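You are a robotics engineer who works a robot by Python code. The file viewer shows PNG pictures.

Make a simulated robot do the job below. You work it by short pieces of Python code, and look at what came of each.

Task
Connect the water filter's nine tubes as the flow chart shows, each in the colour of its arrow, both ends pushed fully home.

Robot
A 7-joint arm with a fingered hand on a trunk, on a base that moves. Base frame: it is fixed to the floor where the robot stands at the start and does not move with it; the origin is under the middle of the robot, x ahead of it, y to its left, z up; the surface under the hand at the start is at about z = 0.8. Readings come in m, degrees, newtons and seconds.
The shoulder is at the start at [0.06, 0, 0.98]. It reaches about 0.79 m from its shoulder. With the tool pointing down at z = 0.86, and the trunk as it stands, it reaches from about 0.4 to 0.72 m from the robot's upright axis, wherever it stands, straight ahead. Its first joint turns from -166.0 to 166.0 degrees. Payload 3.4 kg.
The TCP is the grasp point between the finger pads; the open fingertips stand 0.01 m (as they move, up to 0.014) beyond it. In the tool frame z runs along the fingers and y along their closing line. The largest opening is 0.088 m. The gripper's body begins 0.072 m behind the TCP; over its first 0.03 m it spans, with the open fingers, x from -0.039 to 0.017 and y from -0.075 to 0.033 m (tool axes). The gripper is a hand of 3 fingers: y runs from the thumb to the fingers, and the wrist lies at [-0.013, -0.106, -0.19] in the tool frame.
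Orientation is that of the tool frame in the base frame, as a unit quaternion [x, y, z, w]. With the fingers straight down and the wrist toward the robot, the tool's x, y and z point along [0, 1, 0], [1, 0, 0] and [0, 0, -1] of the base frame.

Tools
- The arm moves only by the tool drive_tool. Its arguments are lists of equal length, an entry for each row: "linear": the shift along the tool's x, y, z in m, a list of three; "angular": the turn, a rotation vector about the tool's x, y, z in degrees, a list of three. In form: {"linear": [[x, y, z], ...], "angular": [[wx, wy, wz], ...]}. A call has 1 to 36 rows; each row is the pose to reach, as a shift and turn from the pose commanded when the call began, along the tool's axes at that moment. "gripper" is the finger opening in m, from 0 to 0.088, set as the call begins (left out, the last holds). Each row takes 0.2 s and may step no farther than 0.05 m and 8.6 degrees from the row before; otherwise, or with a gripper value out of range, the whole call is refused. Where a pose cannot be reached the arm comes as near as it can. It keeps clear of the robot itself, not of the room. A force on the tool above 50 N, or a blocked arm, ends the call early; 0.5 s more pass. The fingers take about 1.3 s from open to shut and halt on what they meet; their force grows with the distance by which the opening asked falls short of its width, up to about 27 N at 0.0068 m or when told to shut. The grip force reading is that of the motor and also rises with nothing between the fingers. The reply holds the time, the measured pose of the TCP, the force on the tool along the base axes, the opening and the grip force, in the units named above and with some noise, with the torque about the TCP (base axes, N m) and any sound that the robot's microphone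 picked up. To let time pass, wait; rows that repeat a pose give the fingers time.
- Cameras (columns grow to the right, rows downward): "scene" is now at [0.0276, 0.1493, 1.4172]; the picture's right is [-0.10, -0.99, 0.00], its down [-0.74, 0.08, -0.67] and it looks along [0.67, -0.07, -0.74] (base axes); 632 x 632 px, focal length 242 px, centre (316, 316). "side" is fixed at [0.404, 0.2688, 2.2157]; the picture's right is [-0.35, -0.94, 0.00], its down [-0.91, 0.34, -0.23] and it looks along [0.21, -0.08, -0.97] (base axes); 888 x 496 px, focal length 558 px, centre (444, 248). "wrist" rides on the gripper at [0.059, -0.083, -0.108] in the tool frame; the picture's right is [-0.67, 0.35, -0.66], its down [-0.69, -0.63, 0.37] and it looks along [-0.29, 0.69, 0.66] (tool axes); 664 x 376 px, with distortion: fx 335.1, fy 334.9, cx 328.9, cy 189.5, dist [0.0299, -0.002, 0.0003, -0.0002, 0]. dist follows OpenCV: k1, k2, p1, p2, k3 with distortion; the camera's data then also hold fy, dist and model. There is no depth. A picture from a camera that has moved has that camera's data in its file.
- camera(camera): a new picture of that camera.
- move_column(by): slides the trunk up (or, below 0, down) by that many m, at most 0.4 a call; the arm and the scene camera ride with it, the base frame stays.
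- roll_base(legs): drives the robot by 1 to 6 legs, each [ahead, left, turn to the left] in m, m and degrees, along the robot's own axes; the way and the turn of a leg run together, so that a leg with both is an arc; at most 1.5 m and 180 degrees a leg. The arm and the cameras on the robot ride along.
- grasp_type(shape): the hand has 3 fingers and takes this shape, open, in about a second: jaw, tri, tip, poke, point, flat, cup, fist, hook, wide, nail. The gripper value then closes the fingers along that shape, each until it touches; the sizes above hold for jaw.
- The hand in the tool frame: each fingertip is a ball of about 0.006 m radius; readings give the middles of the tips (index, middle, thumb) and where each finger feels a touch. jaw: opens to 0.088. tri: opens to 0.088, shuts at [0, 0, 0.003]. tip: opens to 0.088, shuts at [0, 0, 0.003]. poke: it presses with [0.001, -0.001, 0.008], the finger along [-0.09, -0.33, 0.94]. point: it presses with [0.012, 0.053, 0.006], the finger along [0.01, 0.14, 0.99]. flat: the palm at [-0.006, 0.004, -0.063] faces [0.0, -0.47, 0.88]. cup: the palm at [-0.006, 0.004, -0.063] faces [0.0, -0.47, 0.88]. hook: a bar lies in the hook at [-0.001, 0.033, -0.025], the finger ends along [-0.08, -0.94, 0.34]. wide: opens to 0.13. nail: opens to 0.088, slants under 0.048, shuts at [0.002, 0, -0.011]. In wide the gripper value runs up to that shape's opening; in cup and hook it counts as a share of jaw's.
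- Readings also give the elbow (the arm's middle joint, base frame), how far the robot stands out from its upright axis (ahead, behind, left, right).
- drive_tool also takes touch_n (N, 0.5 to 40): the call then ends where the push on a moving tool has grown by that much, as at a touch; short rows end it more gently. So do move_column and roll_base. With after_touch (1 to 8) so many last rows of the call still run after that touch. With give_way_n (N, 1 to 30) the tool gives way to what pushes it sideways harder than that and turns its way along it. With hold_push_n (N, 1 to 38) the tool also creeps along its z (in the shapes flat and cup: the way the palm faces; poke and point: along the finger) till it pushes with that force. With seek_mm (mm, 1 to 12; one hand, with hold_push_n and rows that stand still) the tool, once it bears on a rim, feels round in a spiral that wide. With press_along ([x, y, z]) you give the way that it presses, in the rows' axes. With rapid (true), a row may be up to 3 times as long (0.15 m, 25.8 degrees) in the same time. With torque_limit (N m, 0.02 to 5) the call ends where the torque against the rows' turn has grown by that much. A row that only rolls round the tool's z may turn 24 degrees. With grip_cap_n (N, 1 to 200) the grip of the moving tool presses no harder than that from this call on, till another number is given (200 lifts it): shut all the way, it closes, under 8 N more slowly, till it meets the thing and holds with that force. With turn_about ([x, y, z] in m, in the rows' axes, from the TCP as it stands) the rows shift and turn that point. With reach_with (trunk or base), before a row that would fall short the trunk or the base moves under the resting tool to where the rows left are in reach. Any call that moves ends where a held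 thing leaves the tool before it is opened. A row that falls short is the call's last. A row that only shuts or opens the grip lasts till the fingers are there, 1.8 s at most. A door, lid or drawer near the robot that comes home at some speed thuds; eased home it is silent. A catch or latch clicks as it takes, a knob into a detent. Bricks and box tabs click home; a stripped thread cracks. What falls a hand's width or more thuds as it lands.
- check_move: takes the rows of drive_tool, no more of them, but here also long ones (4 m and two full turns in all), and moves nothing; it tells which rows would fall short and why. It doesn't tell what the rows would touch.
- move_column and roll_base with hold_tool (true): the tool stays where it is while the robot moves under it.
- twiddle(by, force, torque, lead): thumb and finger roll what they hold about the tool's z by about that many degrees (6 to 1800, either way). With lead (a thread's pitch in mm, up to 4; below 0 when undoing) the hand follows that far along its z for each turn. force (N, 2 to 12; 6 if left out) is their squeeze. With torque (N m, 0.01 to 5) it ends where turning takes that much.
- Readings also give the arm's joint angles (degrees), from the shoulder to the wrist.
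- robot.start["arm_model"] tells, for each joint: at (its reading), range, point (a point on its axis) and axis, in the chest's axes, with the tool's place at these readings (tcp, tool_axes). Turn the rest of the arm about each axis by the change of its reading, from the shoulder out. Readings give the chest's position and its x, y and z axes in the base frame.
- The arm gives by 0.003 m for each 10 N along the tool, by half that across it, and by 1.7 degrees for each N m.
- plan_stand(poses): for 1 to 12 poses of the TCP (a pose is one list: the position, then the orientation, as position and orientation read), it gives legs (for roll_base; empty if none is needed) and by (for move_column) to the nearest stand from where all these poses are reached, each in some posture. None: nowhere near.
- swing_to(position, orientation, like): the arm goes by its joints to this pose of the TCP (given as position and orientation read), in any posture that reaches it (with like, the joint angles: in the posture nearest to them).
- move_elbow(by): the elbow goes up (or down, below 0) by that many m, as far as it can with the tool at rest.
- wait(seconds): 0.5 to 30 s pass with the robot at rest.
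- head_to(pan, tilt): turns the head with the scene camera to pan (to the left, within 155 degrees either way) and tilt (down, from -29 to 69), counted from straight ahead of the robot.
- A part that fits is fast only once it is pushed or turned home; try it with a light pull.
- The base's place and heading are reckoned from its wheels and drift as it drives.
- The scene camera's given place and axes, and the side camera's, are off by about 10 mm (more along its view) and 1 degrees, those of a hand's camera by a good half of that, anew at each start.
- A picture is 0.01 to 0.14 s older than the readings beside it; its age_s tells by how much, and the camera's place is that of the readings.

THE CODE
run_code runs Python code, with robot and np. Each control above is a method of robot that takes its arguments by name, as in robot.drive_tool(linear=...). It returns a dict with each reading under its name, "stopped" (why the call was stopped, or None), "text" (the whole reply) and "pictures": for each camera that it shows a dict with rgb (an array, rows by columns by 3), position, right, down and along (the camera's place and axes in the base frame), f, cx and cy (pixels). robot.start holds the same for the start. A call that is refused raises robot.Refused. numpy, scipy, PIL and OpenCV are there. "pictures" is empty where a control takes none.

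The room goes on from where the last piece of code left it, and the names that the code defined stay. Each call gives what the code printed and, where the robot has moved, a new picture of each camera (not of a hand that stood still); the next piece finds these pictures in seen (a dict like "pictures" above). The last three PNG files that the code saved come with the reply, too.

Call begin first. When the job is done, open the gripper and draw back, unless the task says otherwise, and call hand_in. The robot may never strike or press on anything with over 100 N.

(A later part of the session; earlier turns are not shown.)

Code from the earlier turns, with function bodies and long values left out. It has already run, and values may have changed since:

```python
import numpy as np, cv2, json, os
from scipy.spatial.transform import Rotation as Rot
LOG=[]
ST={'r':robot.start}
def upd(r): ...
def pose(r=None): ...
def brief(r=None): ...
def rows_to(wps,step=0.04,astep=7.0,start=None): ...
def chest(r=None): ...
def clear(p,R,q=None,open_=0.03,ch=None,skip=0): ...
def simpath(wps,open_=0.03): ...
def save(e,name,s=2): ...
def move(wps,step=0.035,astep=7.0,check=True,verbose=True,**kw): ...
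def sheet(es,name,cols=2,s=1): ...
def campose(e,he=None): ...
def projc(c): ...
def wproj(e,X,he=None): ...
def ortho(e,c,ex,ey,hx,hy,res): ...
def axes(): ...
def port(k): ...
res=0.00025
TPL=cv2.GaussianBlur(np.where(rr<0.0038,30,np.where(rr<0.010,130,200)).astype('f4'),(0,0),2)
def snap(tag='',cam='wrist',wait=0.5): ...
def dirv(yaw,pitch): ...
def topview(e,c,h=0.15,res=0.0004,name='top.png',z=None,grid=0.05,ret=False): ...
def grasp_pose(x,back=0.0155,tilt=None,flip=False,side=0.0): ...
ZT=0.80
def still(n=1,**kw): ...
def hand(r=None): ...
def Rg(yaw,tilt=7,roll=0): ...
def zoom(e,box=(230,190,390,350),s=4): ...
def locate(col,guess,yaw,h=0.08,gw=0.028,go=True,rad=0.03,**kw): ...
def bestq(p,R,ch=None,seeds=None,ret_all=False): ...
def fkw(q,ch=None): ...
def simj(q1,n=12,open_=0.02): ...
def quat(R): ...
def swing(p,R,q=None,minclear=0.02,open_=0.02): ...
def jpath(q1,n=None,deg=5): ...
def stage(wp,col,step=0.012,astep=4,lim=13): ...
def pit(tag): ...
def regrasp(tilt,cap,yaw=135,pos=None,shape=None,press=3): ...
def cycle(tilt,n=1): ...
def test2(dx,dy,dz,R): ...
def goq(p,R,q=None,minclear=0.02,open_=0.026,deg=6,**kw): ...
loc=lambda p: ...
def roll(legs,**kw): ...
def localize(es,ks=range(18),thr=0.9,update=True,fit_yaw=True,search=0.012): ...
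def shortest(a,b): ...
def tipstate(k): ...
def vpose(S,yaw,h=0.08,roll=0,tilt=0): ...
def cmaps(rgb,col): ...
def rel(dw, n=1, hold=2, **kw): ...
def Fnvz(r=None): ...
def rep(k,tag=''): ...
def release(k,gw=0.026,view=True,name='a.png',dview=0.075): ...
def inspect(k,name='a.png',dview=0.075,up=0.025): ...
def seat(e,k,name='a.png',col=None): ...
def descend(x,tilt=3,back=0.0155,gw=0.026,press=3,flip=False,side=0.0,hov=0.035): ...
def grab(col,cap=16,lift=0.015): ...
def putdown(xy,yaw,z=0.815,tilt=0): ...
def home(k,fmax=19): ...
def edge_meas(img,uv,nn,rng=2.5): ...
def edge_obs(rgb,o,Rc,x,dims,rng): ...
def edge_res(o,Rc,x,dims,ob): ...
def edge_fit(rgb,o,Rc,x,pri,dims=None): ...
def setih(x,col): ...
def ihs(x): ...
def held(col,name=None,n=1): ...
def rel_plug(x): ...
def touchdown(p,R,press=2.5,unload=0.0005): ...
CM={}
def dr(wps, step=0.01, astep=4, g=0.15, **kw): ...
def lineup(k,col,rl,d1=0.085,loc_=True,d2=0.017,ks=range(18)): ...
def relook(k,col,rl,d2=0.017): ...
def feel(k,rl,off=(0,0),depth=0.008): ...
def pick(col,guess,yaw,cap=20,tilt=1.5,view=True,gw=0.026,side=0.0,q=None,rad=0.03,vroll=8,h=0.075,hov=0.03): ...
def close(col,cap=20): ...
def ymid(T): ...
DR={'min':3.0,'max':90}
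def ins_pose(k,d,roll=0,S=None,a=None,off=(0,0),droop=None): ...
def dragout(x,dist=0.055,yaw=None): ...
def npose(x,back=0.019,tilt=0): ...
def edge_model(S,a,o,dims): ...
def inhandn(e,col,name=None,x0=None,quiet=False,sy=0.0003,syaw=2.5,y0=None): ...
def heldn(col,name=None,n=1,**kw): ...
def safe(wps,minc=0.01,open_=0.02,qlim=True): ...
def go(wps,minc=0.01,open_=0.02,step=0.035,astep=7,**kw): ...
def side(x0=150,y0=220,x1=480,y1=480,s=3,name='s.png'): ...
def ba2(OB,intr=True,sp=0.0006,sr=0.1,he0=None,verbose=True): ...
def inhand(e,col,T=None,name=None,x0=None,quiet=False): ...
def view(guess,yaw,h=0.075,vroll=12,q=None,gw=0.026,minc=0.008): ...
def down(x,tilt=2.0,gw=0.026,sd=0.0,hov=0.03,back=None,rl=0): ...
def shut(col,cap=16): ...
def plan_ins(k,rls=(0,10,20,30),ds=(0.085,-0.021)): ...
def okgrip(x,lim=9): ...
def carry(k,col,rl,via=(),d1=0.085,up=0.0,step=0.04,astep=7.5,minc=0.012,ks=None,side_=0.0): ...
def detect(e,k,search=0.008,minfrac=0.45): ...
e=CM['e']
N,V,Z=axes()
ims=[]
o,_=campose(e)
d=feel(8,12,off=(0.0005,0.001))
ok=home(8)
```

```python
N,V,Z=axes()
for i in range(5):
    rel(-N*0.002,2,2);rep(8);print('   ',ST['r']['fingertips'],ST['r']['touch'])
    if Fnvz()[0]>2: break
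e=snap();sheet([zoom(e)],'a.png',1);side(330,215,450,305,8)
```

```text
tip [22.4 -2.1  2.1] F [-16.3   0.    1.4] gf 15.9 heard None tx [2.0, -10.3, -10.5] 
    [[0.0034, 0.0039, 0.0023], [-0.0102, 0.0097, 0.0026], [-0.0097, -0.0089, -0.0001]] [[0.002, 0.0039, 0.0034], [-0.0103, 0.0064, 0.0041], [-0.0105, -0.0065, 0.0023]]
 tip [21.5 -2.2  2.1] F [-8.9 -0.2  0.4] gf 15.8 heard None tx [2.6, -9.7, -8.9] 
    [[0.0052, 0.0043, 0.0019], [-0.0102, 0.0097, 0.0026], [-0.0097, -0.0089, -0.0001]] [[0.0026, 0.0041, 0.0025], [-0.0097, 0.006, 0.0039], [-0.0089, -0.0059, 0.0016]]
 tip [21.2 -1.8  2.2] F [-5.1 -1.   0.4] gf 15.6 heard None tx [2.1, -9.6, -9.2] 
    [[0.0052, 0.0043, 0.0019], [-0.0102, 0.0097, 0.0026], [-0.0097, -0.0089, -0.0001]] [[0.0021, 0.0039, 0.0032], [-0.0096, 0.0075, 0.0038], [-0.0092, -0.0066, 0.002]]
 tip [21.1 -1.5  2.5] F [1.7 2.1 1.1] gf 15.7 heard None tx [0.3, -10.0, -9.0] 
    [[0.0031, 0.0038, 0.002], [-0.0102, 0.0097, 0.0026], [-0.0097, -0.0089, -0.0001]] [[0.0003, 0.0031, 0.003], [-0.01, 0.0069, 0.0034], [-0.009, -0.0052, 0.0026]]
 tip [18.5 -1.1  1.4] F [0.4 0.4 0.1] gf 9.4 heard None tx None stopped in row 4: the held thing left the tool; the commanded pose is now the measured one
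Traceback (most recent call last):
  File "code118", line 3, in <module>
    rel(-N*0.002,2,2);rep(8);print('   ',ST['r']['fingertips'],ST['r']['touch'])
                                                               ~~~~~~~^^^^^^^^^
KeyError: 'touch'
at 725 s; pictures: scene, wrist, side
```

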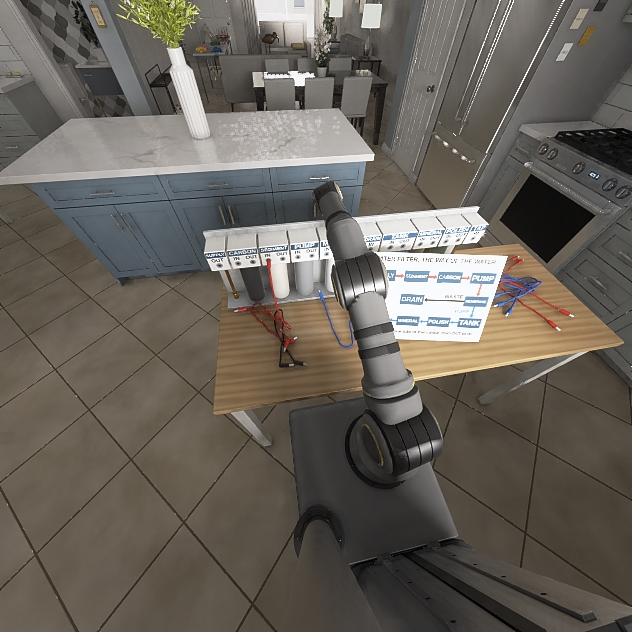

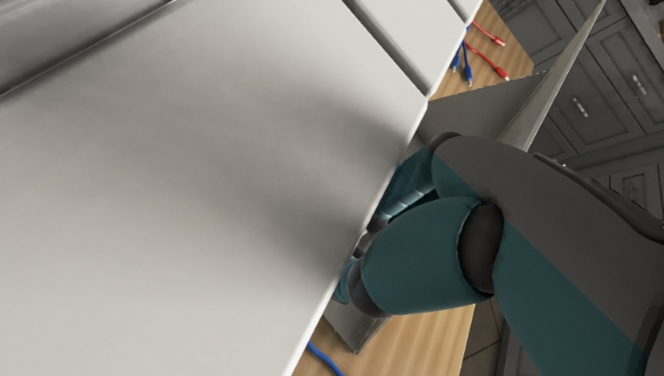

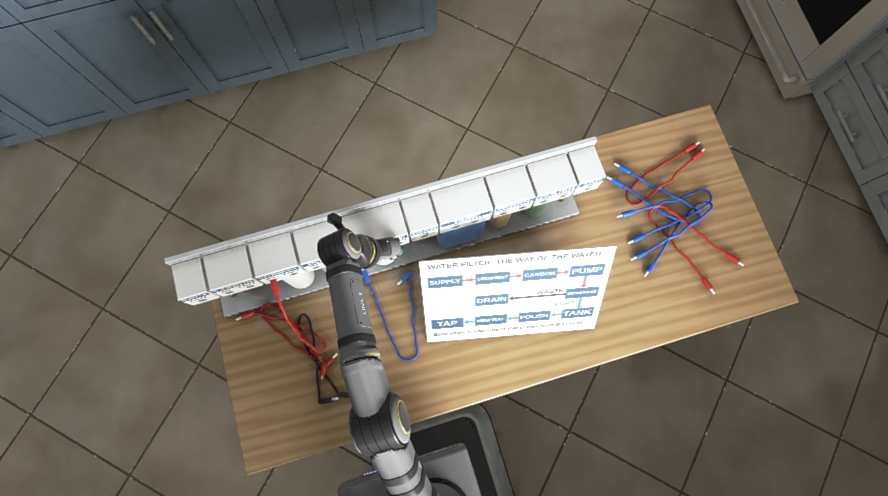

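```python
r=ST['r'];print(r['text'])
N,V,Z=axes();p,R=pose()
move((p-N*0.03,R),step=0.015,verbose=False);still(3,gripper=0.026)
for i in range(4):
    r=upd(robot.wait(seconds=0.5));print({k:r[k] for k in r if 'torque' in k or 'force' in k})
go((port(8)-N*0.085+V*0.03-Z*0.03,Rg(75,0,45)),minc=0.015)
e=snap();save(e,'a.png',2)
d=detect(e,8);print(d[0]);sheet([ortho(e,port(8),-V,-Z,0.015,0.015,0.00006)],'b.png',1)
```

```text
time: 724.9
position: [0.7036, 0.2911, 1.0231]
orientation: [0.993, -0.041, 0.025, -0.103]
wrist_force: [0.3, -0.1, -0.3]
mean force: [0.43, 0.36, 0.14]
ft_torque: [0.01, 0.01, -0.01]
width: 0.0
finger_force: 9.4
shape: jaw
fingertips: [[0.0049, 0.0023, 0.0043], [-0.0095, 0.0061, 0.0041], [-0.0027, -0.0028, 0.003]]
joint angles: [-9.4, 51.6, -16.8, 48.1, -12.1, 79.9, 93.5]
elbow: [0.3763, 0.3802, 1.2409]
joints allow a turn about the tool's z of: [10.0, -160.0]
trunk travel left (down, up): [-0.58, 0.01]
robot x, y, heading: [0.0932, 0.3698, -2.8]
stands out: [0.688, 0.274, 0.248, 0.262]
chest position: [0.0933, 0.3692, 1.1071]
chest axes: [[0.9987, -0.051, -0.0001], [0.051, 0.9987, -0.0006], [0.0002, 0.0006, 1.0]]
head pan, tilt: [-10.0, 54.9]
stopped in row 4: the held thing left the tool; the commanded pose is now the measured one
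{'wrist_force': [0.2, 0.0, -0.1], 'mean force': [-0.14, -0.16, -0.05], 'ft_torque': [0.01, 0.04, 0.0], 'finger_force': 0.0}
{'wrist_force': [-0.5, 0.9, 0.6], 'mean force': [0.05, 0.05, -0.01], 'ft_torque': [0.06, -0.04, 0.02], 'finger_force': 0.0}
{'wrist_force': [-0.4, 0.8, 0.5], 'mean force': [-0.05, 0.25, 0.27], 'ft_torque': [0.01, 0.0, 0.0], 'finger_force': 0.0}
{'wrist_force': [-0.6, -1.1, 0.4], 'mean force': [-0.46, -0.05, -0.11], 'ft_torque': [0.01, 0.0, 0.05], 'finger_force': 0.1}
UNSAFE ({'table': 0.177, 'unit': -0.01, 'chart': 0.0189}, 0.0, array([ 7., 53.,  7., 50., -4., 85., 10.]), 30.0)
Traceback (most recent call last):
  File "code119", line 6, in <module>
    go((port(8)-N*0.085+V*0.03-Z*0.03,Rg(75,0,45)),minc=0.015)
    ~~^^^^^^^^^^^^^^^^^^^^^^^^^^^^^^^^^^^^^^^^^^^^^^^^^^^^^^^^
  File "code100", line 8, in go
    safe(wps,minc,open_);r=move(wps,step=step,astep=astep,verbose=False,**kw);assert not r['stopped'],r['stopped'];return r
    ~~~~^^^^^^^^^^^^^^^^
  File "code100", line 5, in safe
    assert ok
           ^^
AssertionError
at 730 s; pictures: scene, wrist, side
```

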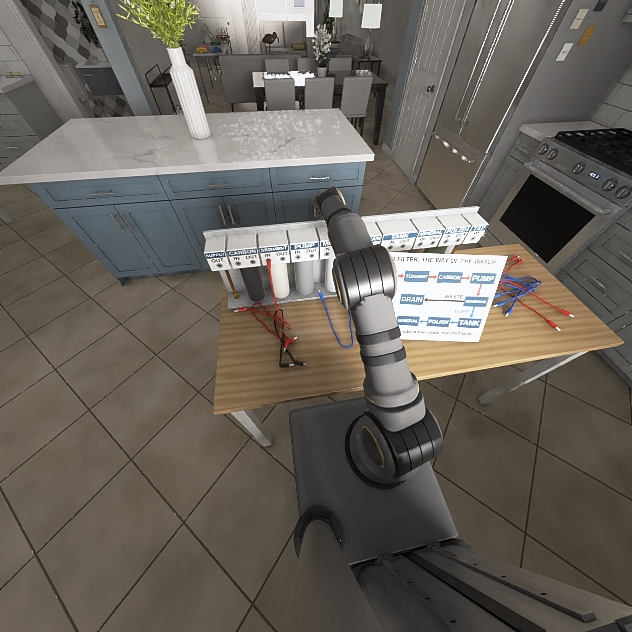

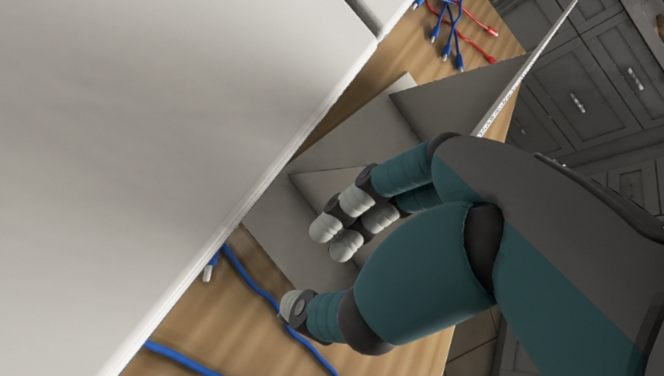

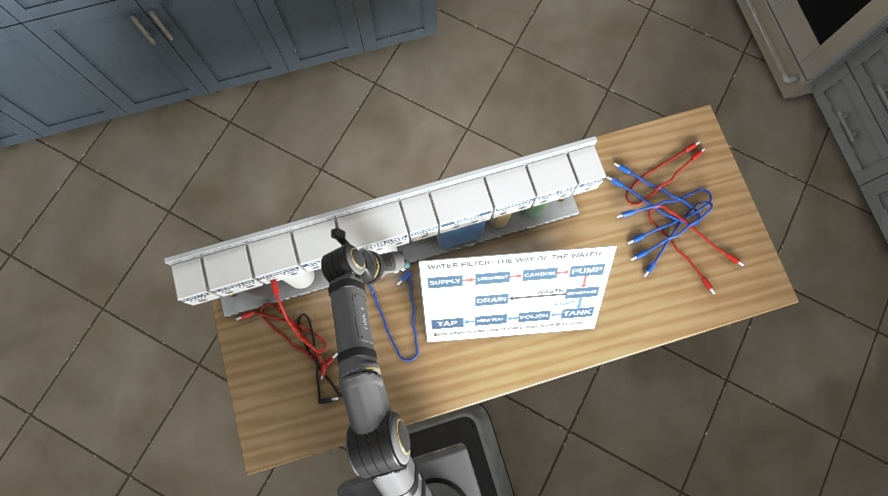

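```python
go([((0.62,0.33,1.0),Rg(20,5,15)),((0.57,0.37,0.92),Rg(30,5,18))],minc=0.015)
e=snap();topview(e,(0.64,0.33),0.12,0.0003);side(300,220,480,380,5)
```

```text
at 732 s; pictures: scene, wrist, side, top.png, s.png
```

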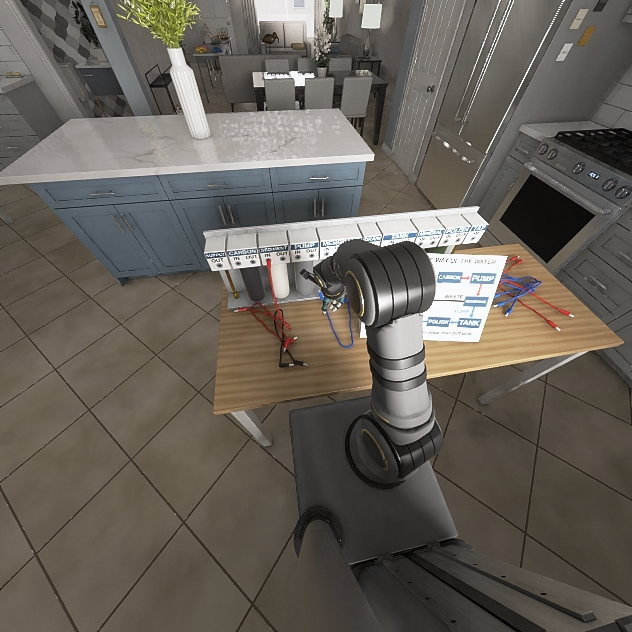

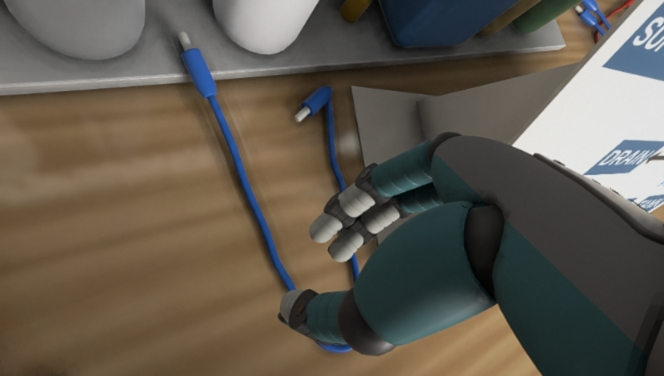

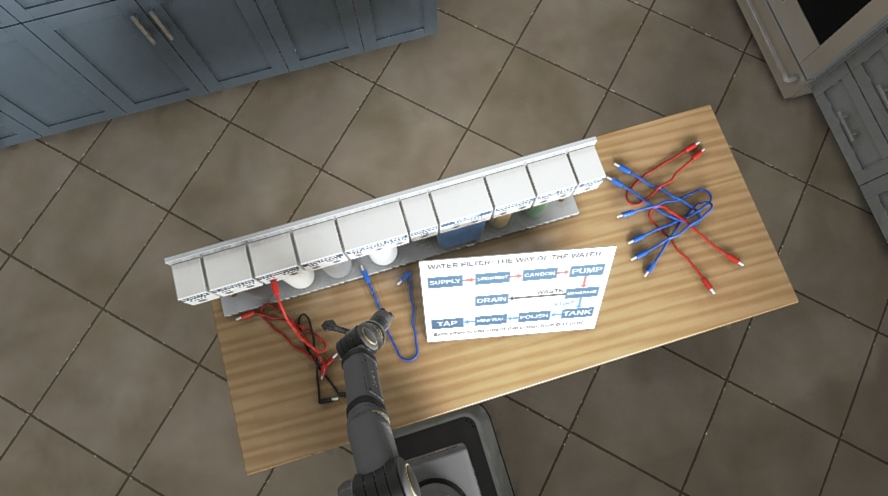

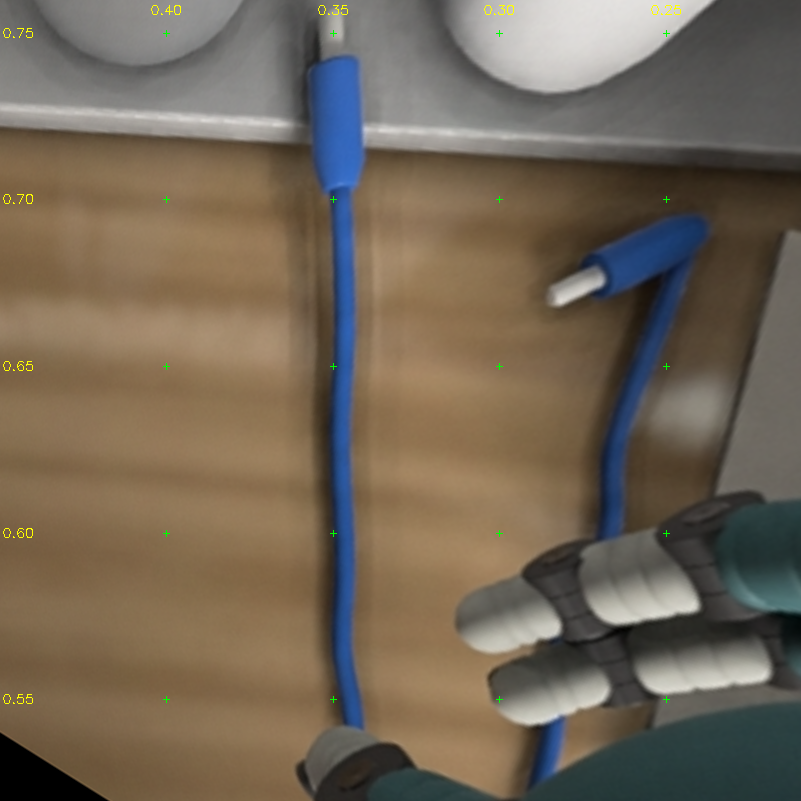

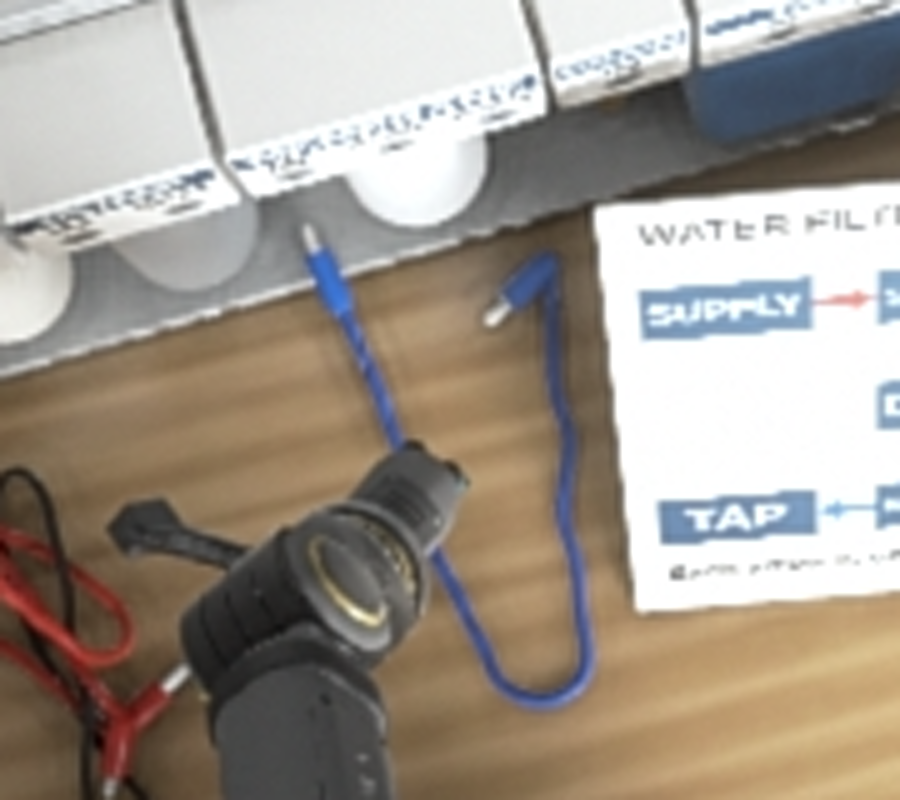

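```python
def tdown(p,R,gw=0.026,z1=0.819):
    w=[(np.r_[p[:2],0.845],R),(np.r_[p[:2],z1],R)];s=simpath(w,gw);assert s[1]<0.002 and min(s[0].values())>0.002,s
    r=move(w,gripper=gw,verbose=False,step=0.025);assert not r['stopped']
    lin,ang=rows_to([(np.r_[p[:2],ZT+0.002],R)],0.0015,4);upd(robot.drive_tool(linear=lin,angular=ang,touch_n=2.5));rel([0,0,0.0007],1,0);print('down at',pose()[0][2])
tdown(np.array([0.625,0.349]),Rg(10,5,0))
still(3,gripper=0,grip_cap_n=6);hand()
go([((0.62,0.349,0.822),Rg(10,5,0)),((0.525,0.37,0.818),Rg(15,5,0))],minc=0.0,step=0.012);hand()
e=snap();topview(e,(0.60,0.35),0.12,0.0003);side(300,220,480,400,5)
```

```text
down at 0.8103
w 0.0001 gf 6.1 tips [[0.0054, 0.0053, 0.0045], [-0.0089, 0.0033, 0.0046], [0.0002, -0.0066, 0.0039]] touch [None, [-0.0124, 0.0023, 0.0115], None] stop None snd []
w 0.0001 gf 6.5 tips [[0.0055, 0.0059, 0.0048], [-0.0089, 0.0033, 0.0046], [0.0002, -0.0066, 0.0039]] touch None stop None snd []
at 742 s; pictures: scene, wrist, side, top.png, s.png
```

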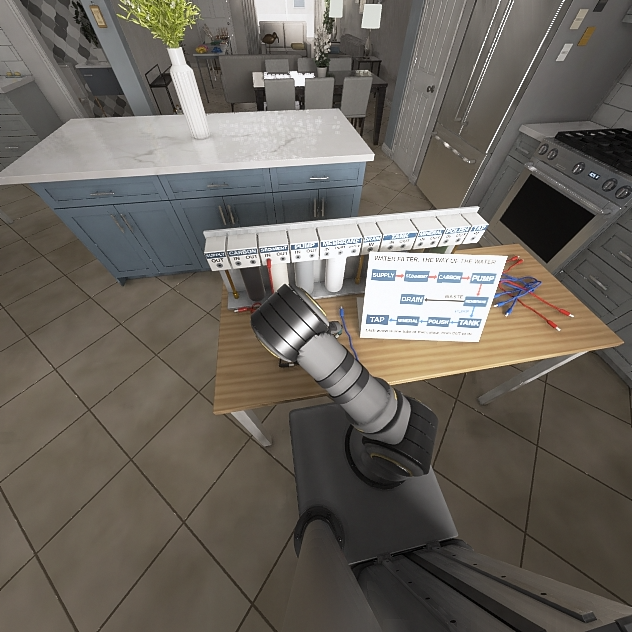

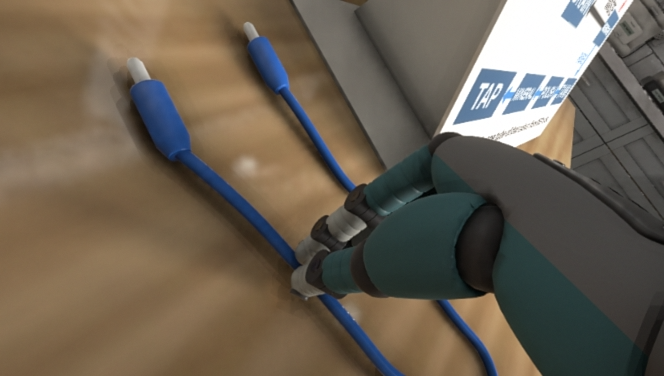

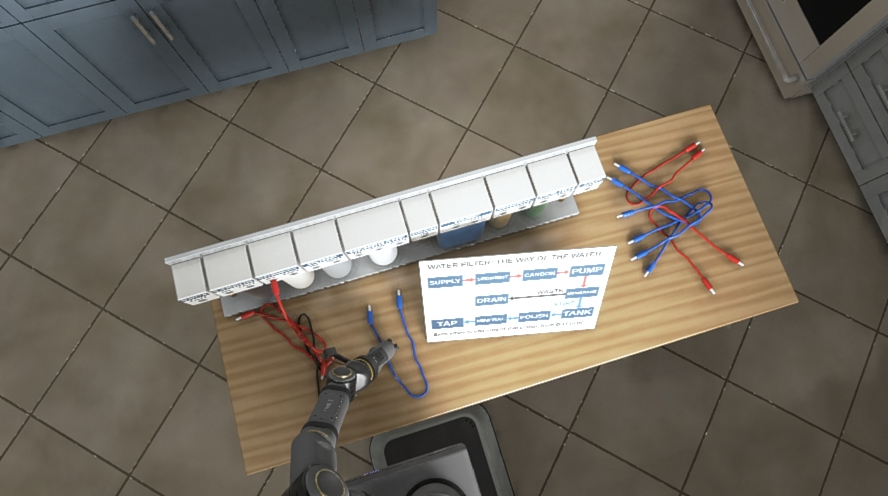

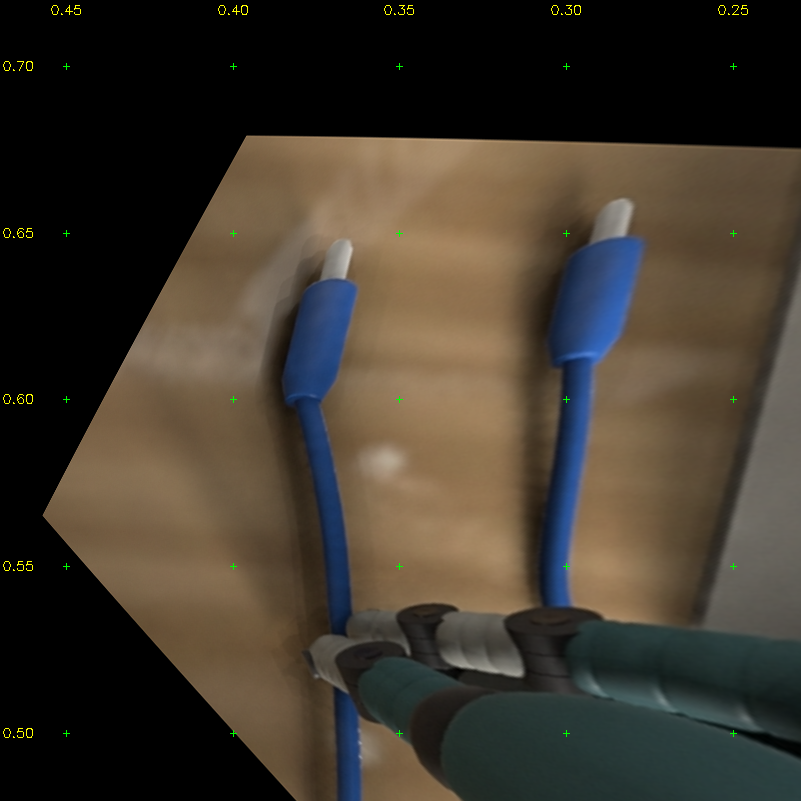

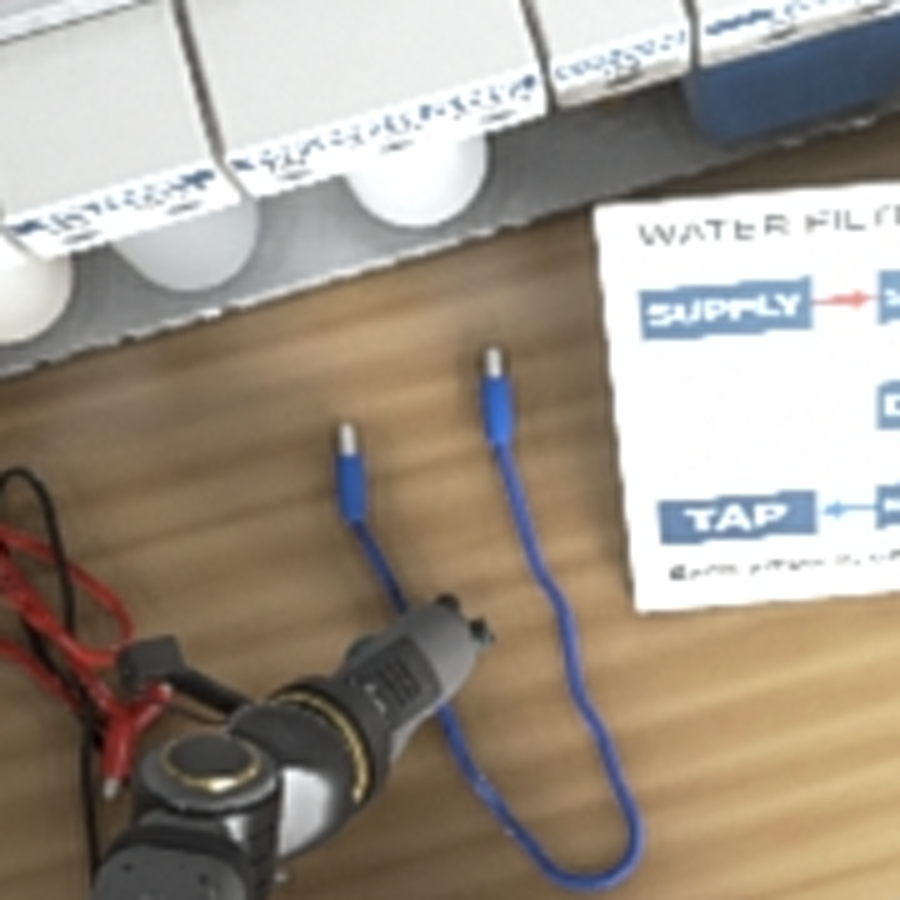

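```python
still(3,gripper=0.026);go((pose()[0]+[0,0,0.035],None),minc=0)
view((0.635,0.37),-12,vroll=10)
x=locate('b',(0.635,0.37),-12,go=False,rad=0.02)
print(clear(*grasp_pose(x,0.0165,4),open_=0.026))
ok=down(x,tilt=4,back=0.0165)
if ok: x=shut('b')
```

```text
found [  1.8777   0.629    0.3725 -12.    ]
plug [  0.6296   0.3724   0.8068 -10.3341   0.7688] rms 0.123
{'table': 0.004, 'unit': 0.0238, 'chart': 0.0933}
down at 0.8100 q [-35.9, 62.7, -26.6, 80.2, -12.7, 55.5, 127.2]
  ih tip [31.5  2.7  5.2] yaw 4.2 pitch 3.0 z0 3.5 Sx 16.6 ty 6.5 res 0.23 w 0.92
w 0.0097 gf 16.0 tips [[0.0036, 0.011, 0.0033], [-0.0089, 0.0104, 0.0025], [0.0007, -0.0101, 0.0016]] touch [[0.0056, 0.0083, 0.0051], [-0.0094, 0.0066, 0.0035], [-0.0001, -0.0062, 0.0027]] stop None snd []
at 753 s; pictures: scene, wrist, side, fit.png, ih.png
```

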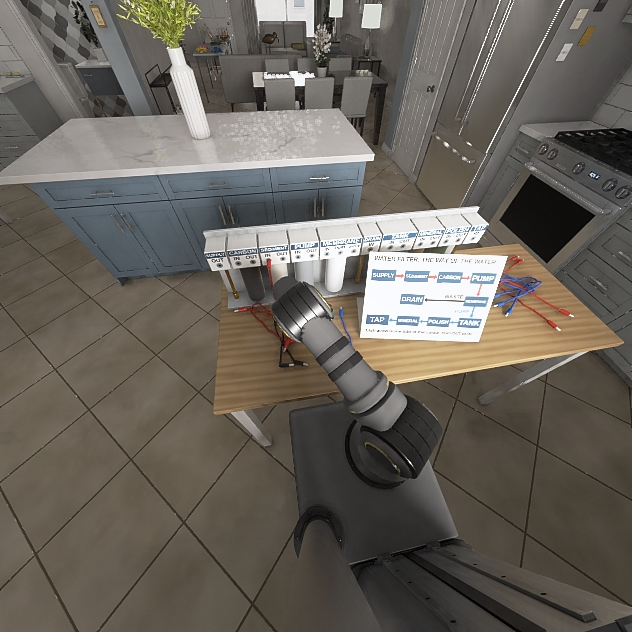

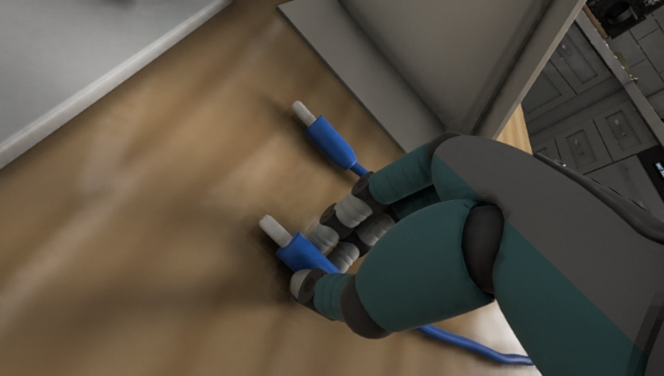

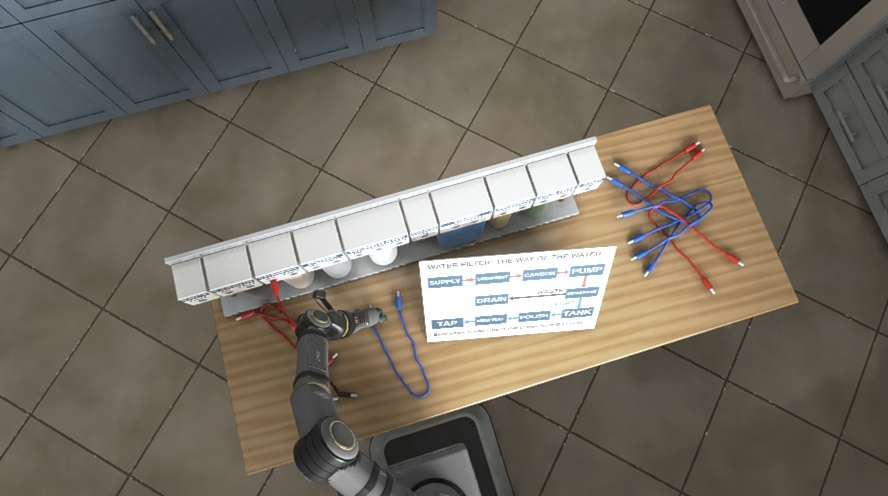

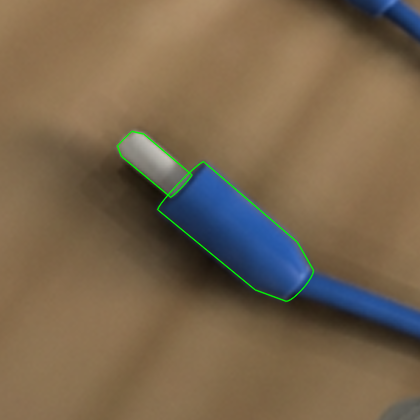

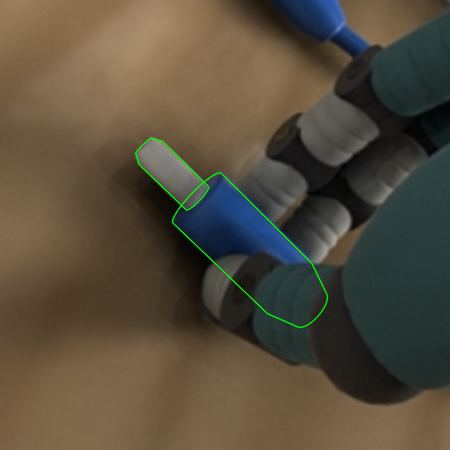

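```python
DR['min']=-3.0
x=carry(8,'b',12,d1=0.072)
save(CM['e'],'a.png',1.2)
if okgrip(x): x=relook(8,'b',12,0.015)
brief();hand();print(tipstate(8))
```

```text
ih tip [31.9  1.8  5.1] yaw 4.2 pitch 5.8 z0 1.8 Sx 17.0 ty 0.8 res 0.15 w 0.89
ports seen [8, 9]
shift mm/deg [ 0.07  1.16 -0.48  0.  ] sd [0.23 0.32 0.54 0.02] rms px 0.09
  ih tip [31.6  2.4  6.2] yaw 4.5 pitch 6.8 z0 2.4 Sx 16.7 ty 3.0 res 0.28 w 0.97
  ih tip [31.6  2.3  6.1] yaw 4.4 pitch 6.7 z0 2.4 Sx 16.7 ty 3.0 res 0.28 w 0.97
  ih tip [31.5  2.4  6.2] yaw 4.4 pitch 6.6 z0 2.6 Sx 16.6 ty 3.0 res 0.26 w 0.98
  clear at home {'table': 0.2162, 'unit': 0.0014, 'chart': 0.0309} every row is in reach
t 758.3 p [0.6729 0.2963 1.0192] x [ 0.994 -0.009  0.108] z [ 0.107  0.203 -0.973] F [-0.4, -1.4, -0.7] w 0.0096 gf 15.9 q [-20.2, 38.7, -27.6, 73.5, -8.9, 63.7, 91.7] stop None
w 0.0096 gf 15.9 tips [[0.0036, 0.011, 0.0033], [-0.0095, 0.0104, 0.0035], [0.0006, -0.01, 0.0029]] touch [[0.005, 0.0077, 0.0044], [-0.0093, 0.0071, 0.0028], [0.0001, -0.0059, 0.0023]] stop None snd []
(array([-12.3756,   0.0343,  -5.8869]), array([-0.156, -1.315]))
at 758 s; pictures: scene, wrist, side, a.png, ih.png
```

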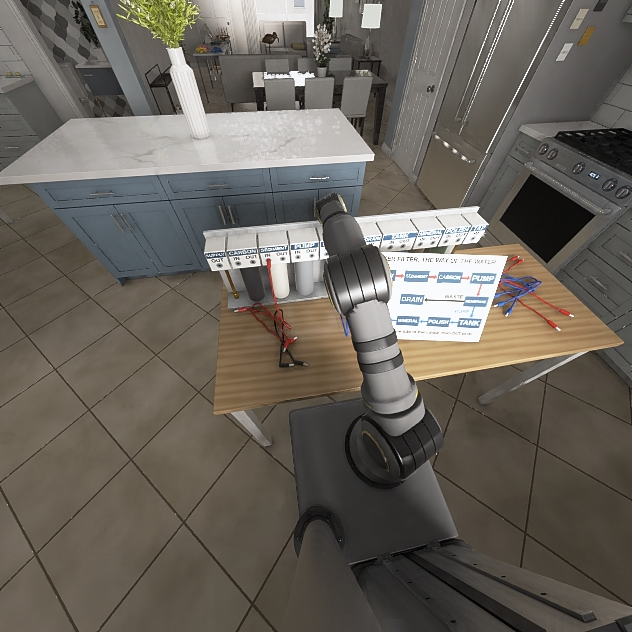

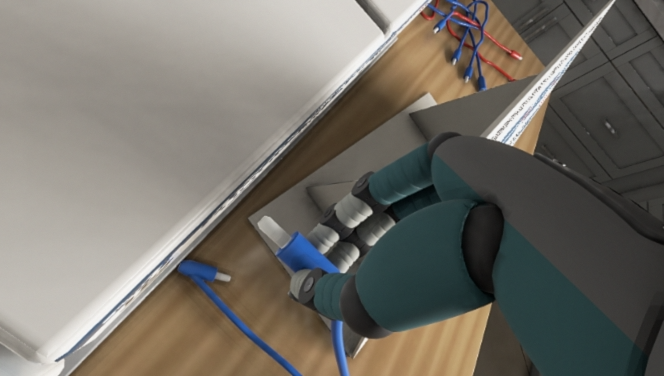

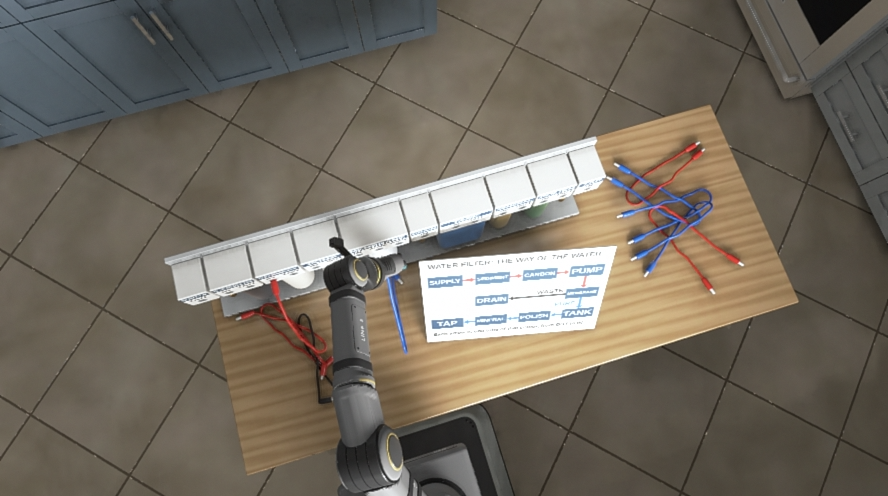

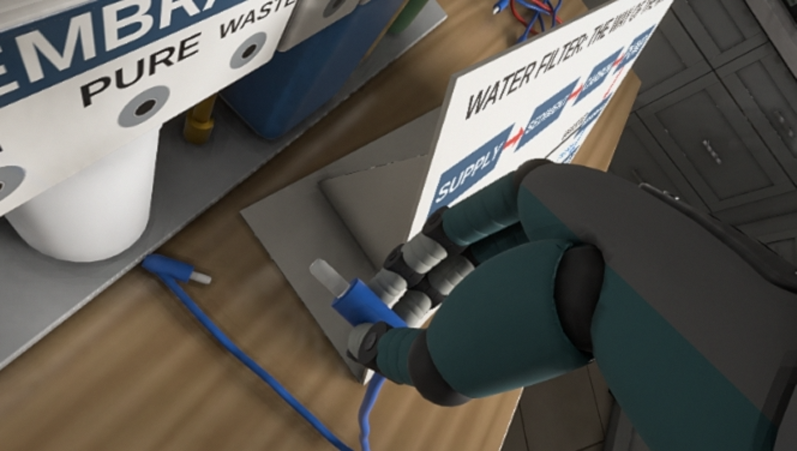

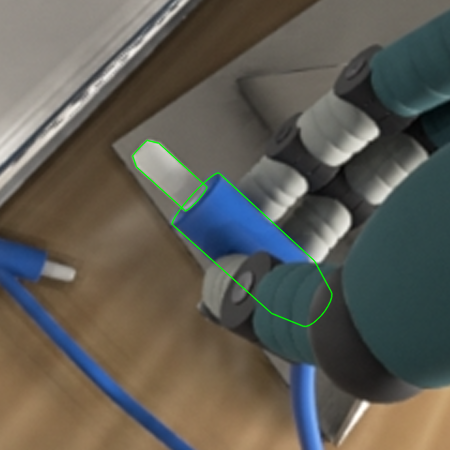

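```python
e=LOG[-1];print('CM',CM['c'][0],'pose',pose()[0],'tp',e['tp'][0],'fk',fkw(np.array(ST['r']['joint angles']))[0])
e0=CM['e'];print('at look: pose',pose(e0['r'])[0],'tp',e0['tp'][0],'fk',fkw(np.array(e0['r']['joint angles']),chest(e0['r']))[0],chest(e0['r'])[0],chest()[0])
print(np.degrees(Rot.from_matrix(CM['c'][1].T@pose()[1]).as_rotvec()))
print(ins_pose(8,0.072,12,np.array([0.0166,0.0016,0.0044]),dirv(4.2,3.0))[0])
```

```text
CM [0.6705 0.2961 1.0229] pose [0.6729 0.2963 1.0192] tp [0.6727 0.296  1.02  ] fk [0.6734 0.2949 1.0202]
at look: pose [0.6122 0.2995 1.0288] tp [0.6126 0.2994 1.029 ] fk [0.6141 0.2985 1.0282] [0.0927 0.3691 1.1059] [0.0928 0.3691 1.1059]
[-0.0864 -0.3905  0.1635]
[0.6136 0.2998 1.0255]
at 758 s; pictures: none, as the robot has not moved
```

```python
def ft(n=4):
    F=[];T=[]
    for i in range(n):
        r=upd(robot.wait(seconds=0.5));F.append(r['mean force']);T.append(r['ft_torque'])
    A=np.array(axes());return A@np.mean(F,0),A@np.mean(T,0)
CM['c']=e['tp']
dr(ins_pose(8,0.005,12),step=0.008,g=0.3);F0,T0=ft(3);print(tipstate(8),F0,T0)
d=feel(8,12);print(d);print(ft(4));hand()
```

```text
(array([-7.167 ,  1.3178,  0.9131]), array([-0.1976,  0.2865])) [-0.111  -0.16   -0.3667] [-0.0229 -0.008   0.0033]
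felt tip [3.  0.7 0.3] F [ 0.3 -0.1 -0.4] gf 16.2 heard None tx [4.3, -9.6, -1.4] 
2.962734120331611
(array([-0.0092,  0.2023, -0.2225]), array([-0.0098, -0.0031,  0.0125]))
w 0.0092 gf 15.6 tips [[0.0036, 0.011, 0.0033], [-0.0095, 0.0104, 0.0035], [-0.0011, -0.0093, 0.0016]] touch [[0.0038, 0.0085, 0.0042], [-0.0105, 0.0074, 0.0031], [-0.0014, -0.006, 0.0028]] stop None snd []
at 767 s; pictures: scene, wrist, side
```

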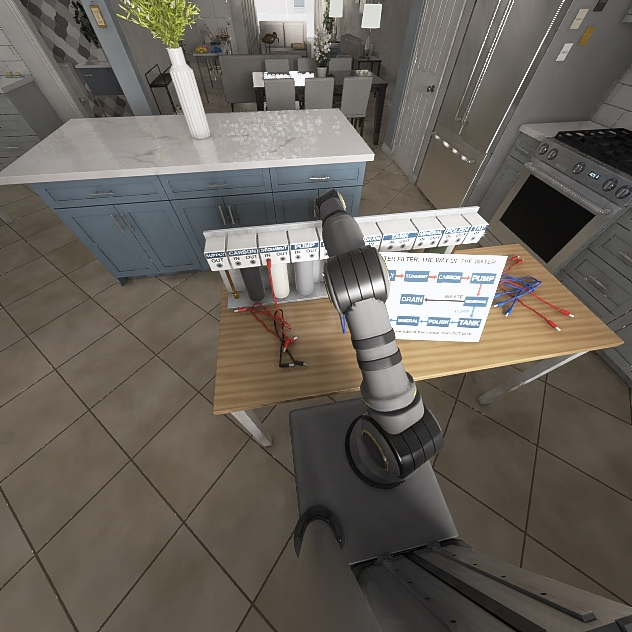

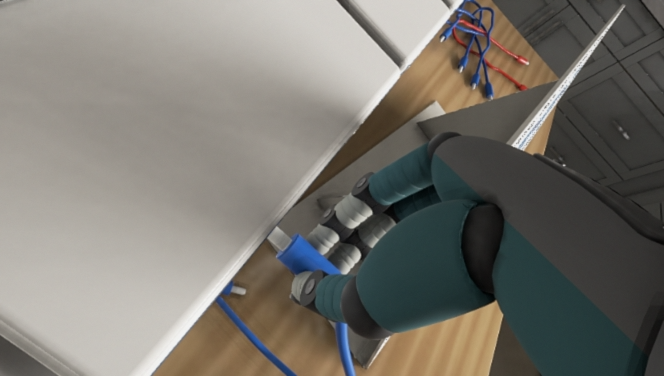

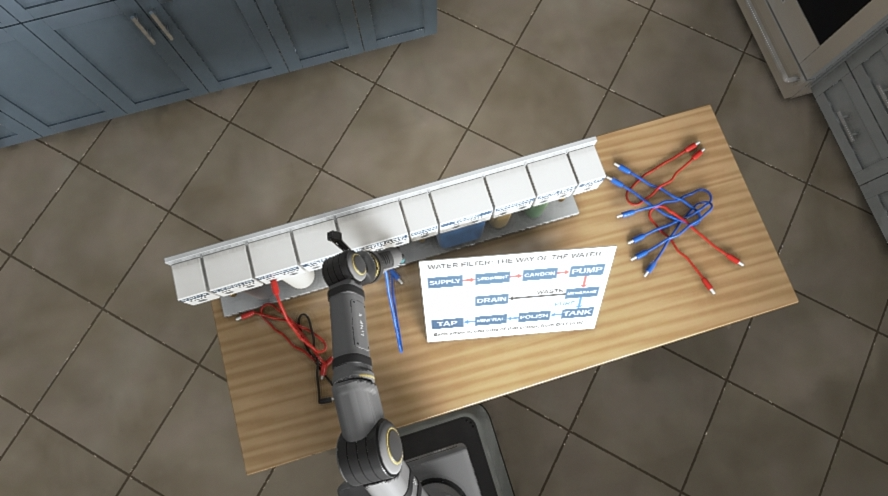

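```python
N,V,Z=axes()
for i in range(5):
    rel(N*0.001,1,3);rep(8)
    if Fnvz()[0]<-3: break
print(ft(4));e=snap();sheet([zoom(e)],'a.png',1)
```

```text
tip [ 2.6 -1.7  2.1] F [-0.2 -0.  -0.2] gf 15.7 heard None tx [5.2, -9.4, 0.4] 
 tip [ 4.2 -1.3  0. ] F [-1.1 -0.1  0.3] gf 16.4 heard None tx [5.3, -8.4, 0.5] 
 tip [ 3.8 -2.4  0.6] F [-2.8 -0.6  0.9] gf 15.9 heard None tx [6.2, -7.5, -0.4] 
 tip [ 5.1 -1.6  2.5] F [-3.4 -0.5 -0.1] gf 15.9 heard None tx [6.0, -7.8, 0.1] 
(array([-3.4104, -0.2219,  0.155 ]), array([ 0.0078, -0.0046,  0.02  ]))
at 773 s; pictures: scene, wrist, side, a.png
```

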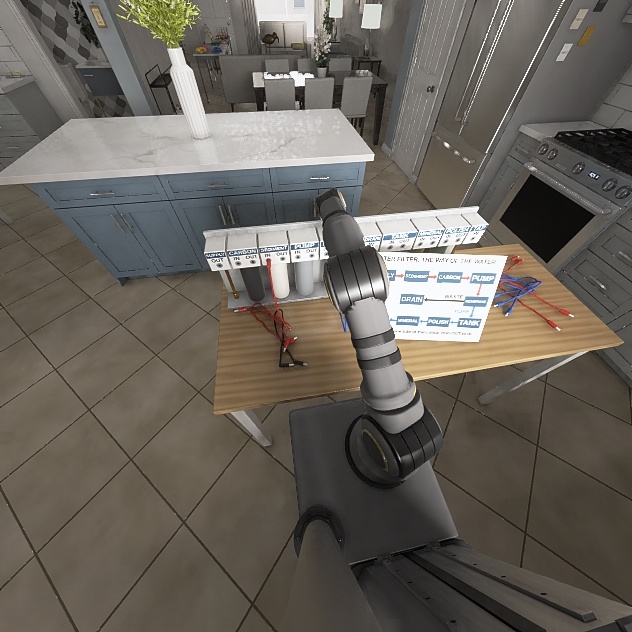

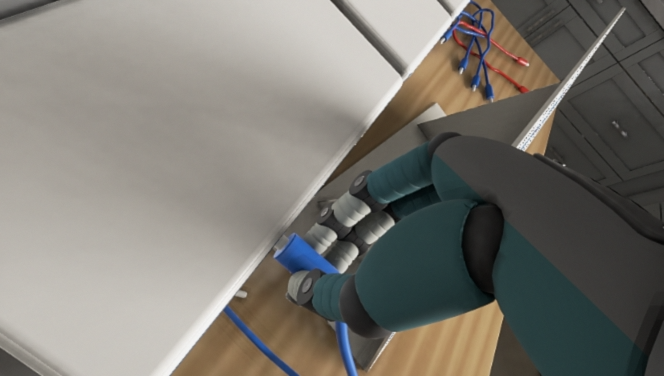

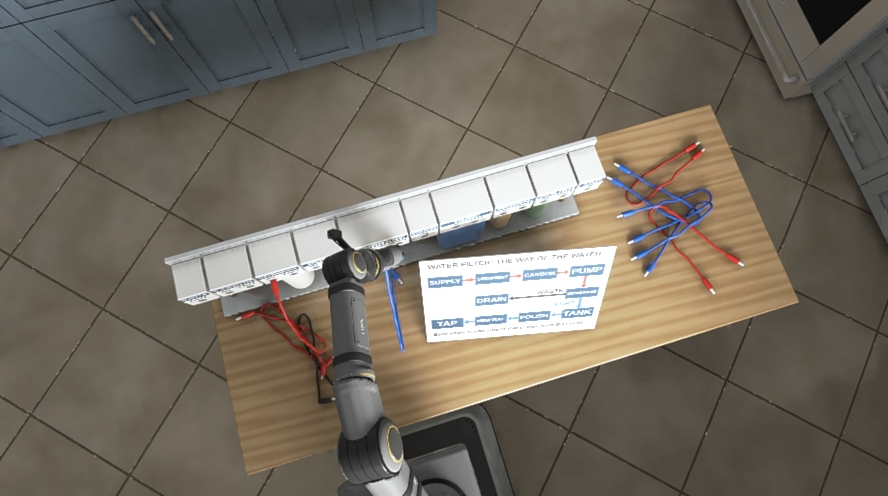

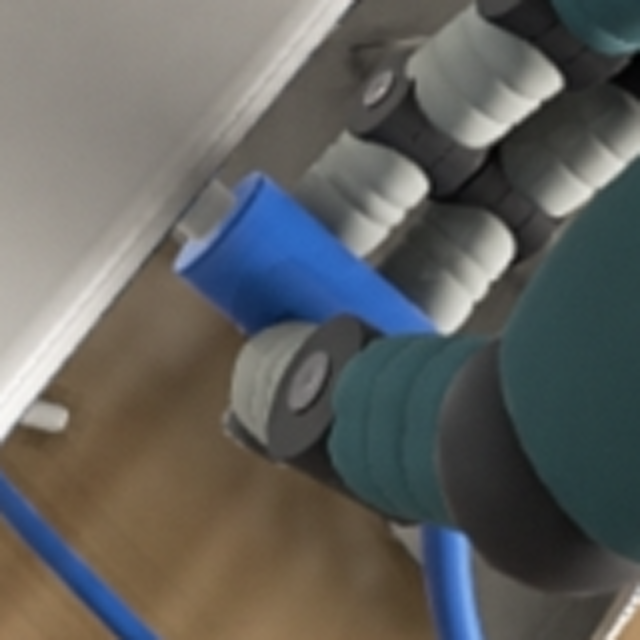

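```python
ZZ=[]
for i in range(9):
    r=rel(N*0.0015,1,3);rep(8);print('      T',np.array(axes())@r['ft_torque'])
    e={'pic':robot.camera(camera='wrist')['pictures']['wrist']};ZZ.append(zoom(e,(250,200,390,340),3))
    if Fnvz()[0]<-13.5 or r.get('heard'): break
sheet(ZZ,'a.png',3)
```

```text
tip [ 5.8 -0.4  1.4] F [-4.8  0.2  0.1] gf 16.1 heard None tx [5.4, -10.3, -0.1] 
      T [-0.0088 -0.0205  0.02  ]
 tip [10.9 -1.8  1.6] F [-3.6  0.6  0.3] gf 15.3 heard None tx [5.8, -10.2, 0.7] 
      T [-0.0188 -0.0211  0.02  ]
 tip [11.3 -1.9  1.8] F [-4.5  0.2  0.3] gf 16.0 heard None tx [5.9, -9.8, 1.0] 
      T [-0.02   -0.0012 -0.01  ]
 tip [11.2 -0.5  1.4] F [-6.7  0.1  0.6] gf 16.0 heard None tx [6.5, -10.0, 0.4] 
      T [0.02   0.0012 0.03  ]
 tip [11.6 -0.   1.8] F [-7.5 -0.4  0.6] gf 16.1 heard None tx [5.5, -10.4, -0.1] 
      T [ 0.0017 -0.03   -0.01  ]
 tip [12.5 -1.2  1.8] F [-10.4  -0.5   0.4] gf 16.0 heard None tx [6.1, -10.7, 0.2] 
      T [ 0.01    0.0006 -0.01  ]
 tip [13.  -0.3  2. ] F [-11.7  -0.5   1. ] gf 16.3 heard None tx [5.8, -9.8, -0.8] 
      T [ 0.0482  0.0328 -0.03  ]
 tip [16.3 -1.3 -0.7] F [-13.1  -0.6   1.1] gf 15.9 heard snap tx [4.8, -9.4, -0.2] 
      T [-0.0405  0.0077 -0.01  ]
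at 781 s; pictures: scene, wrist, side, a.png
```

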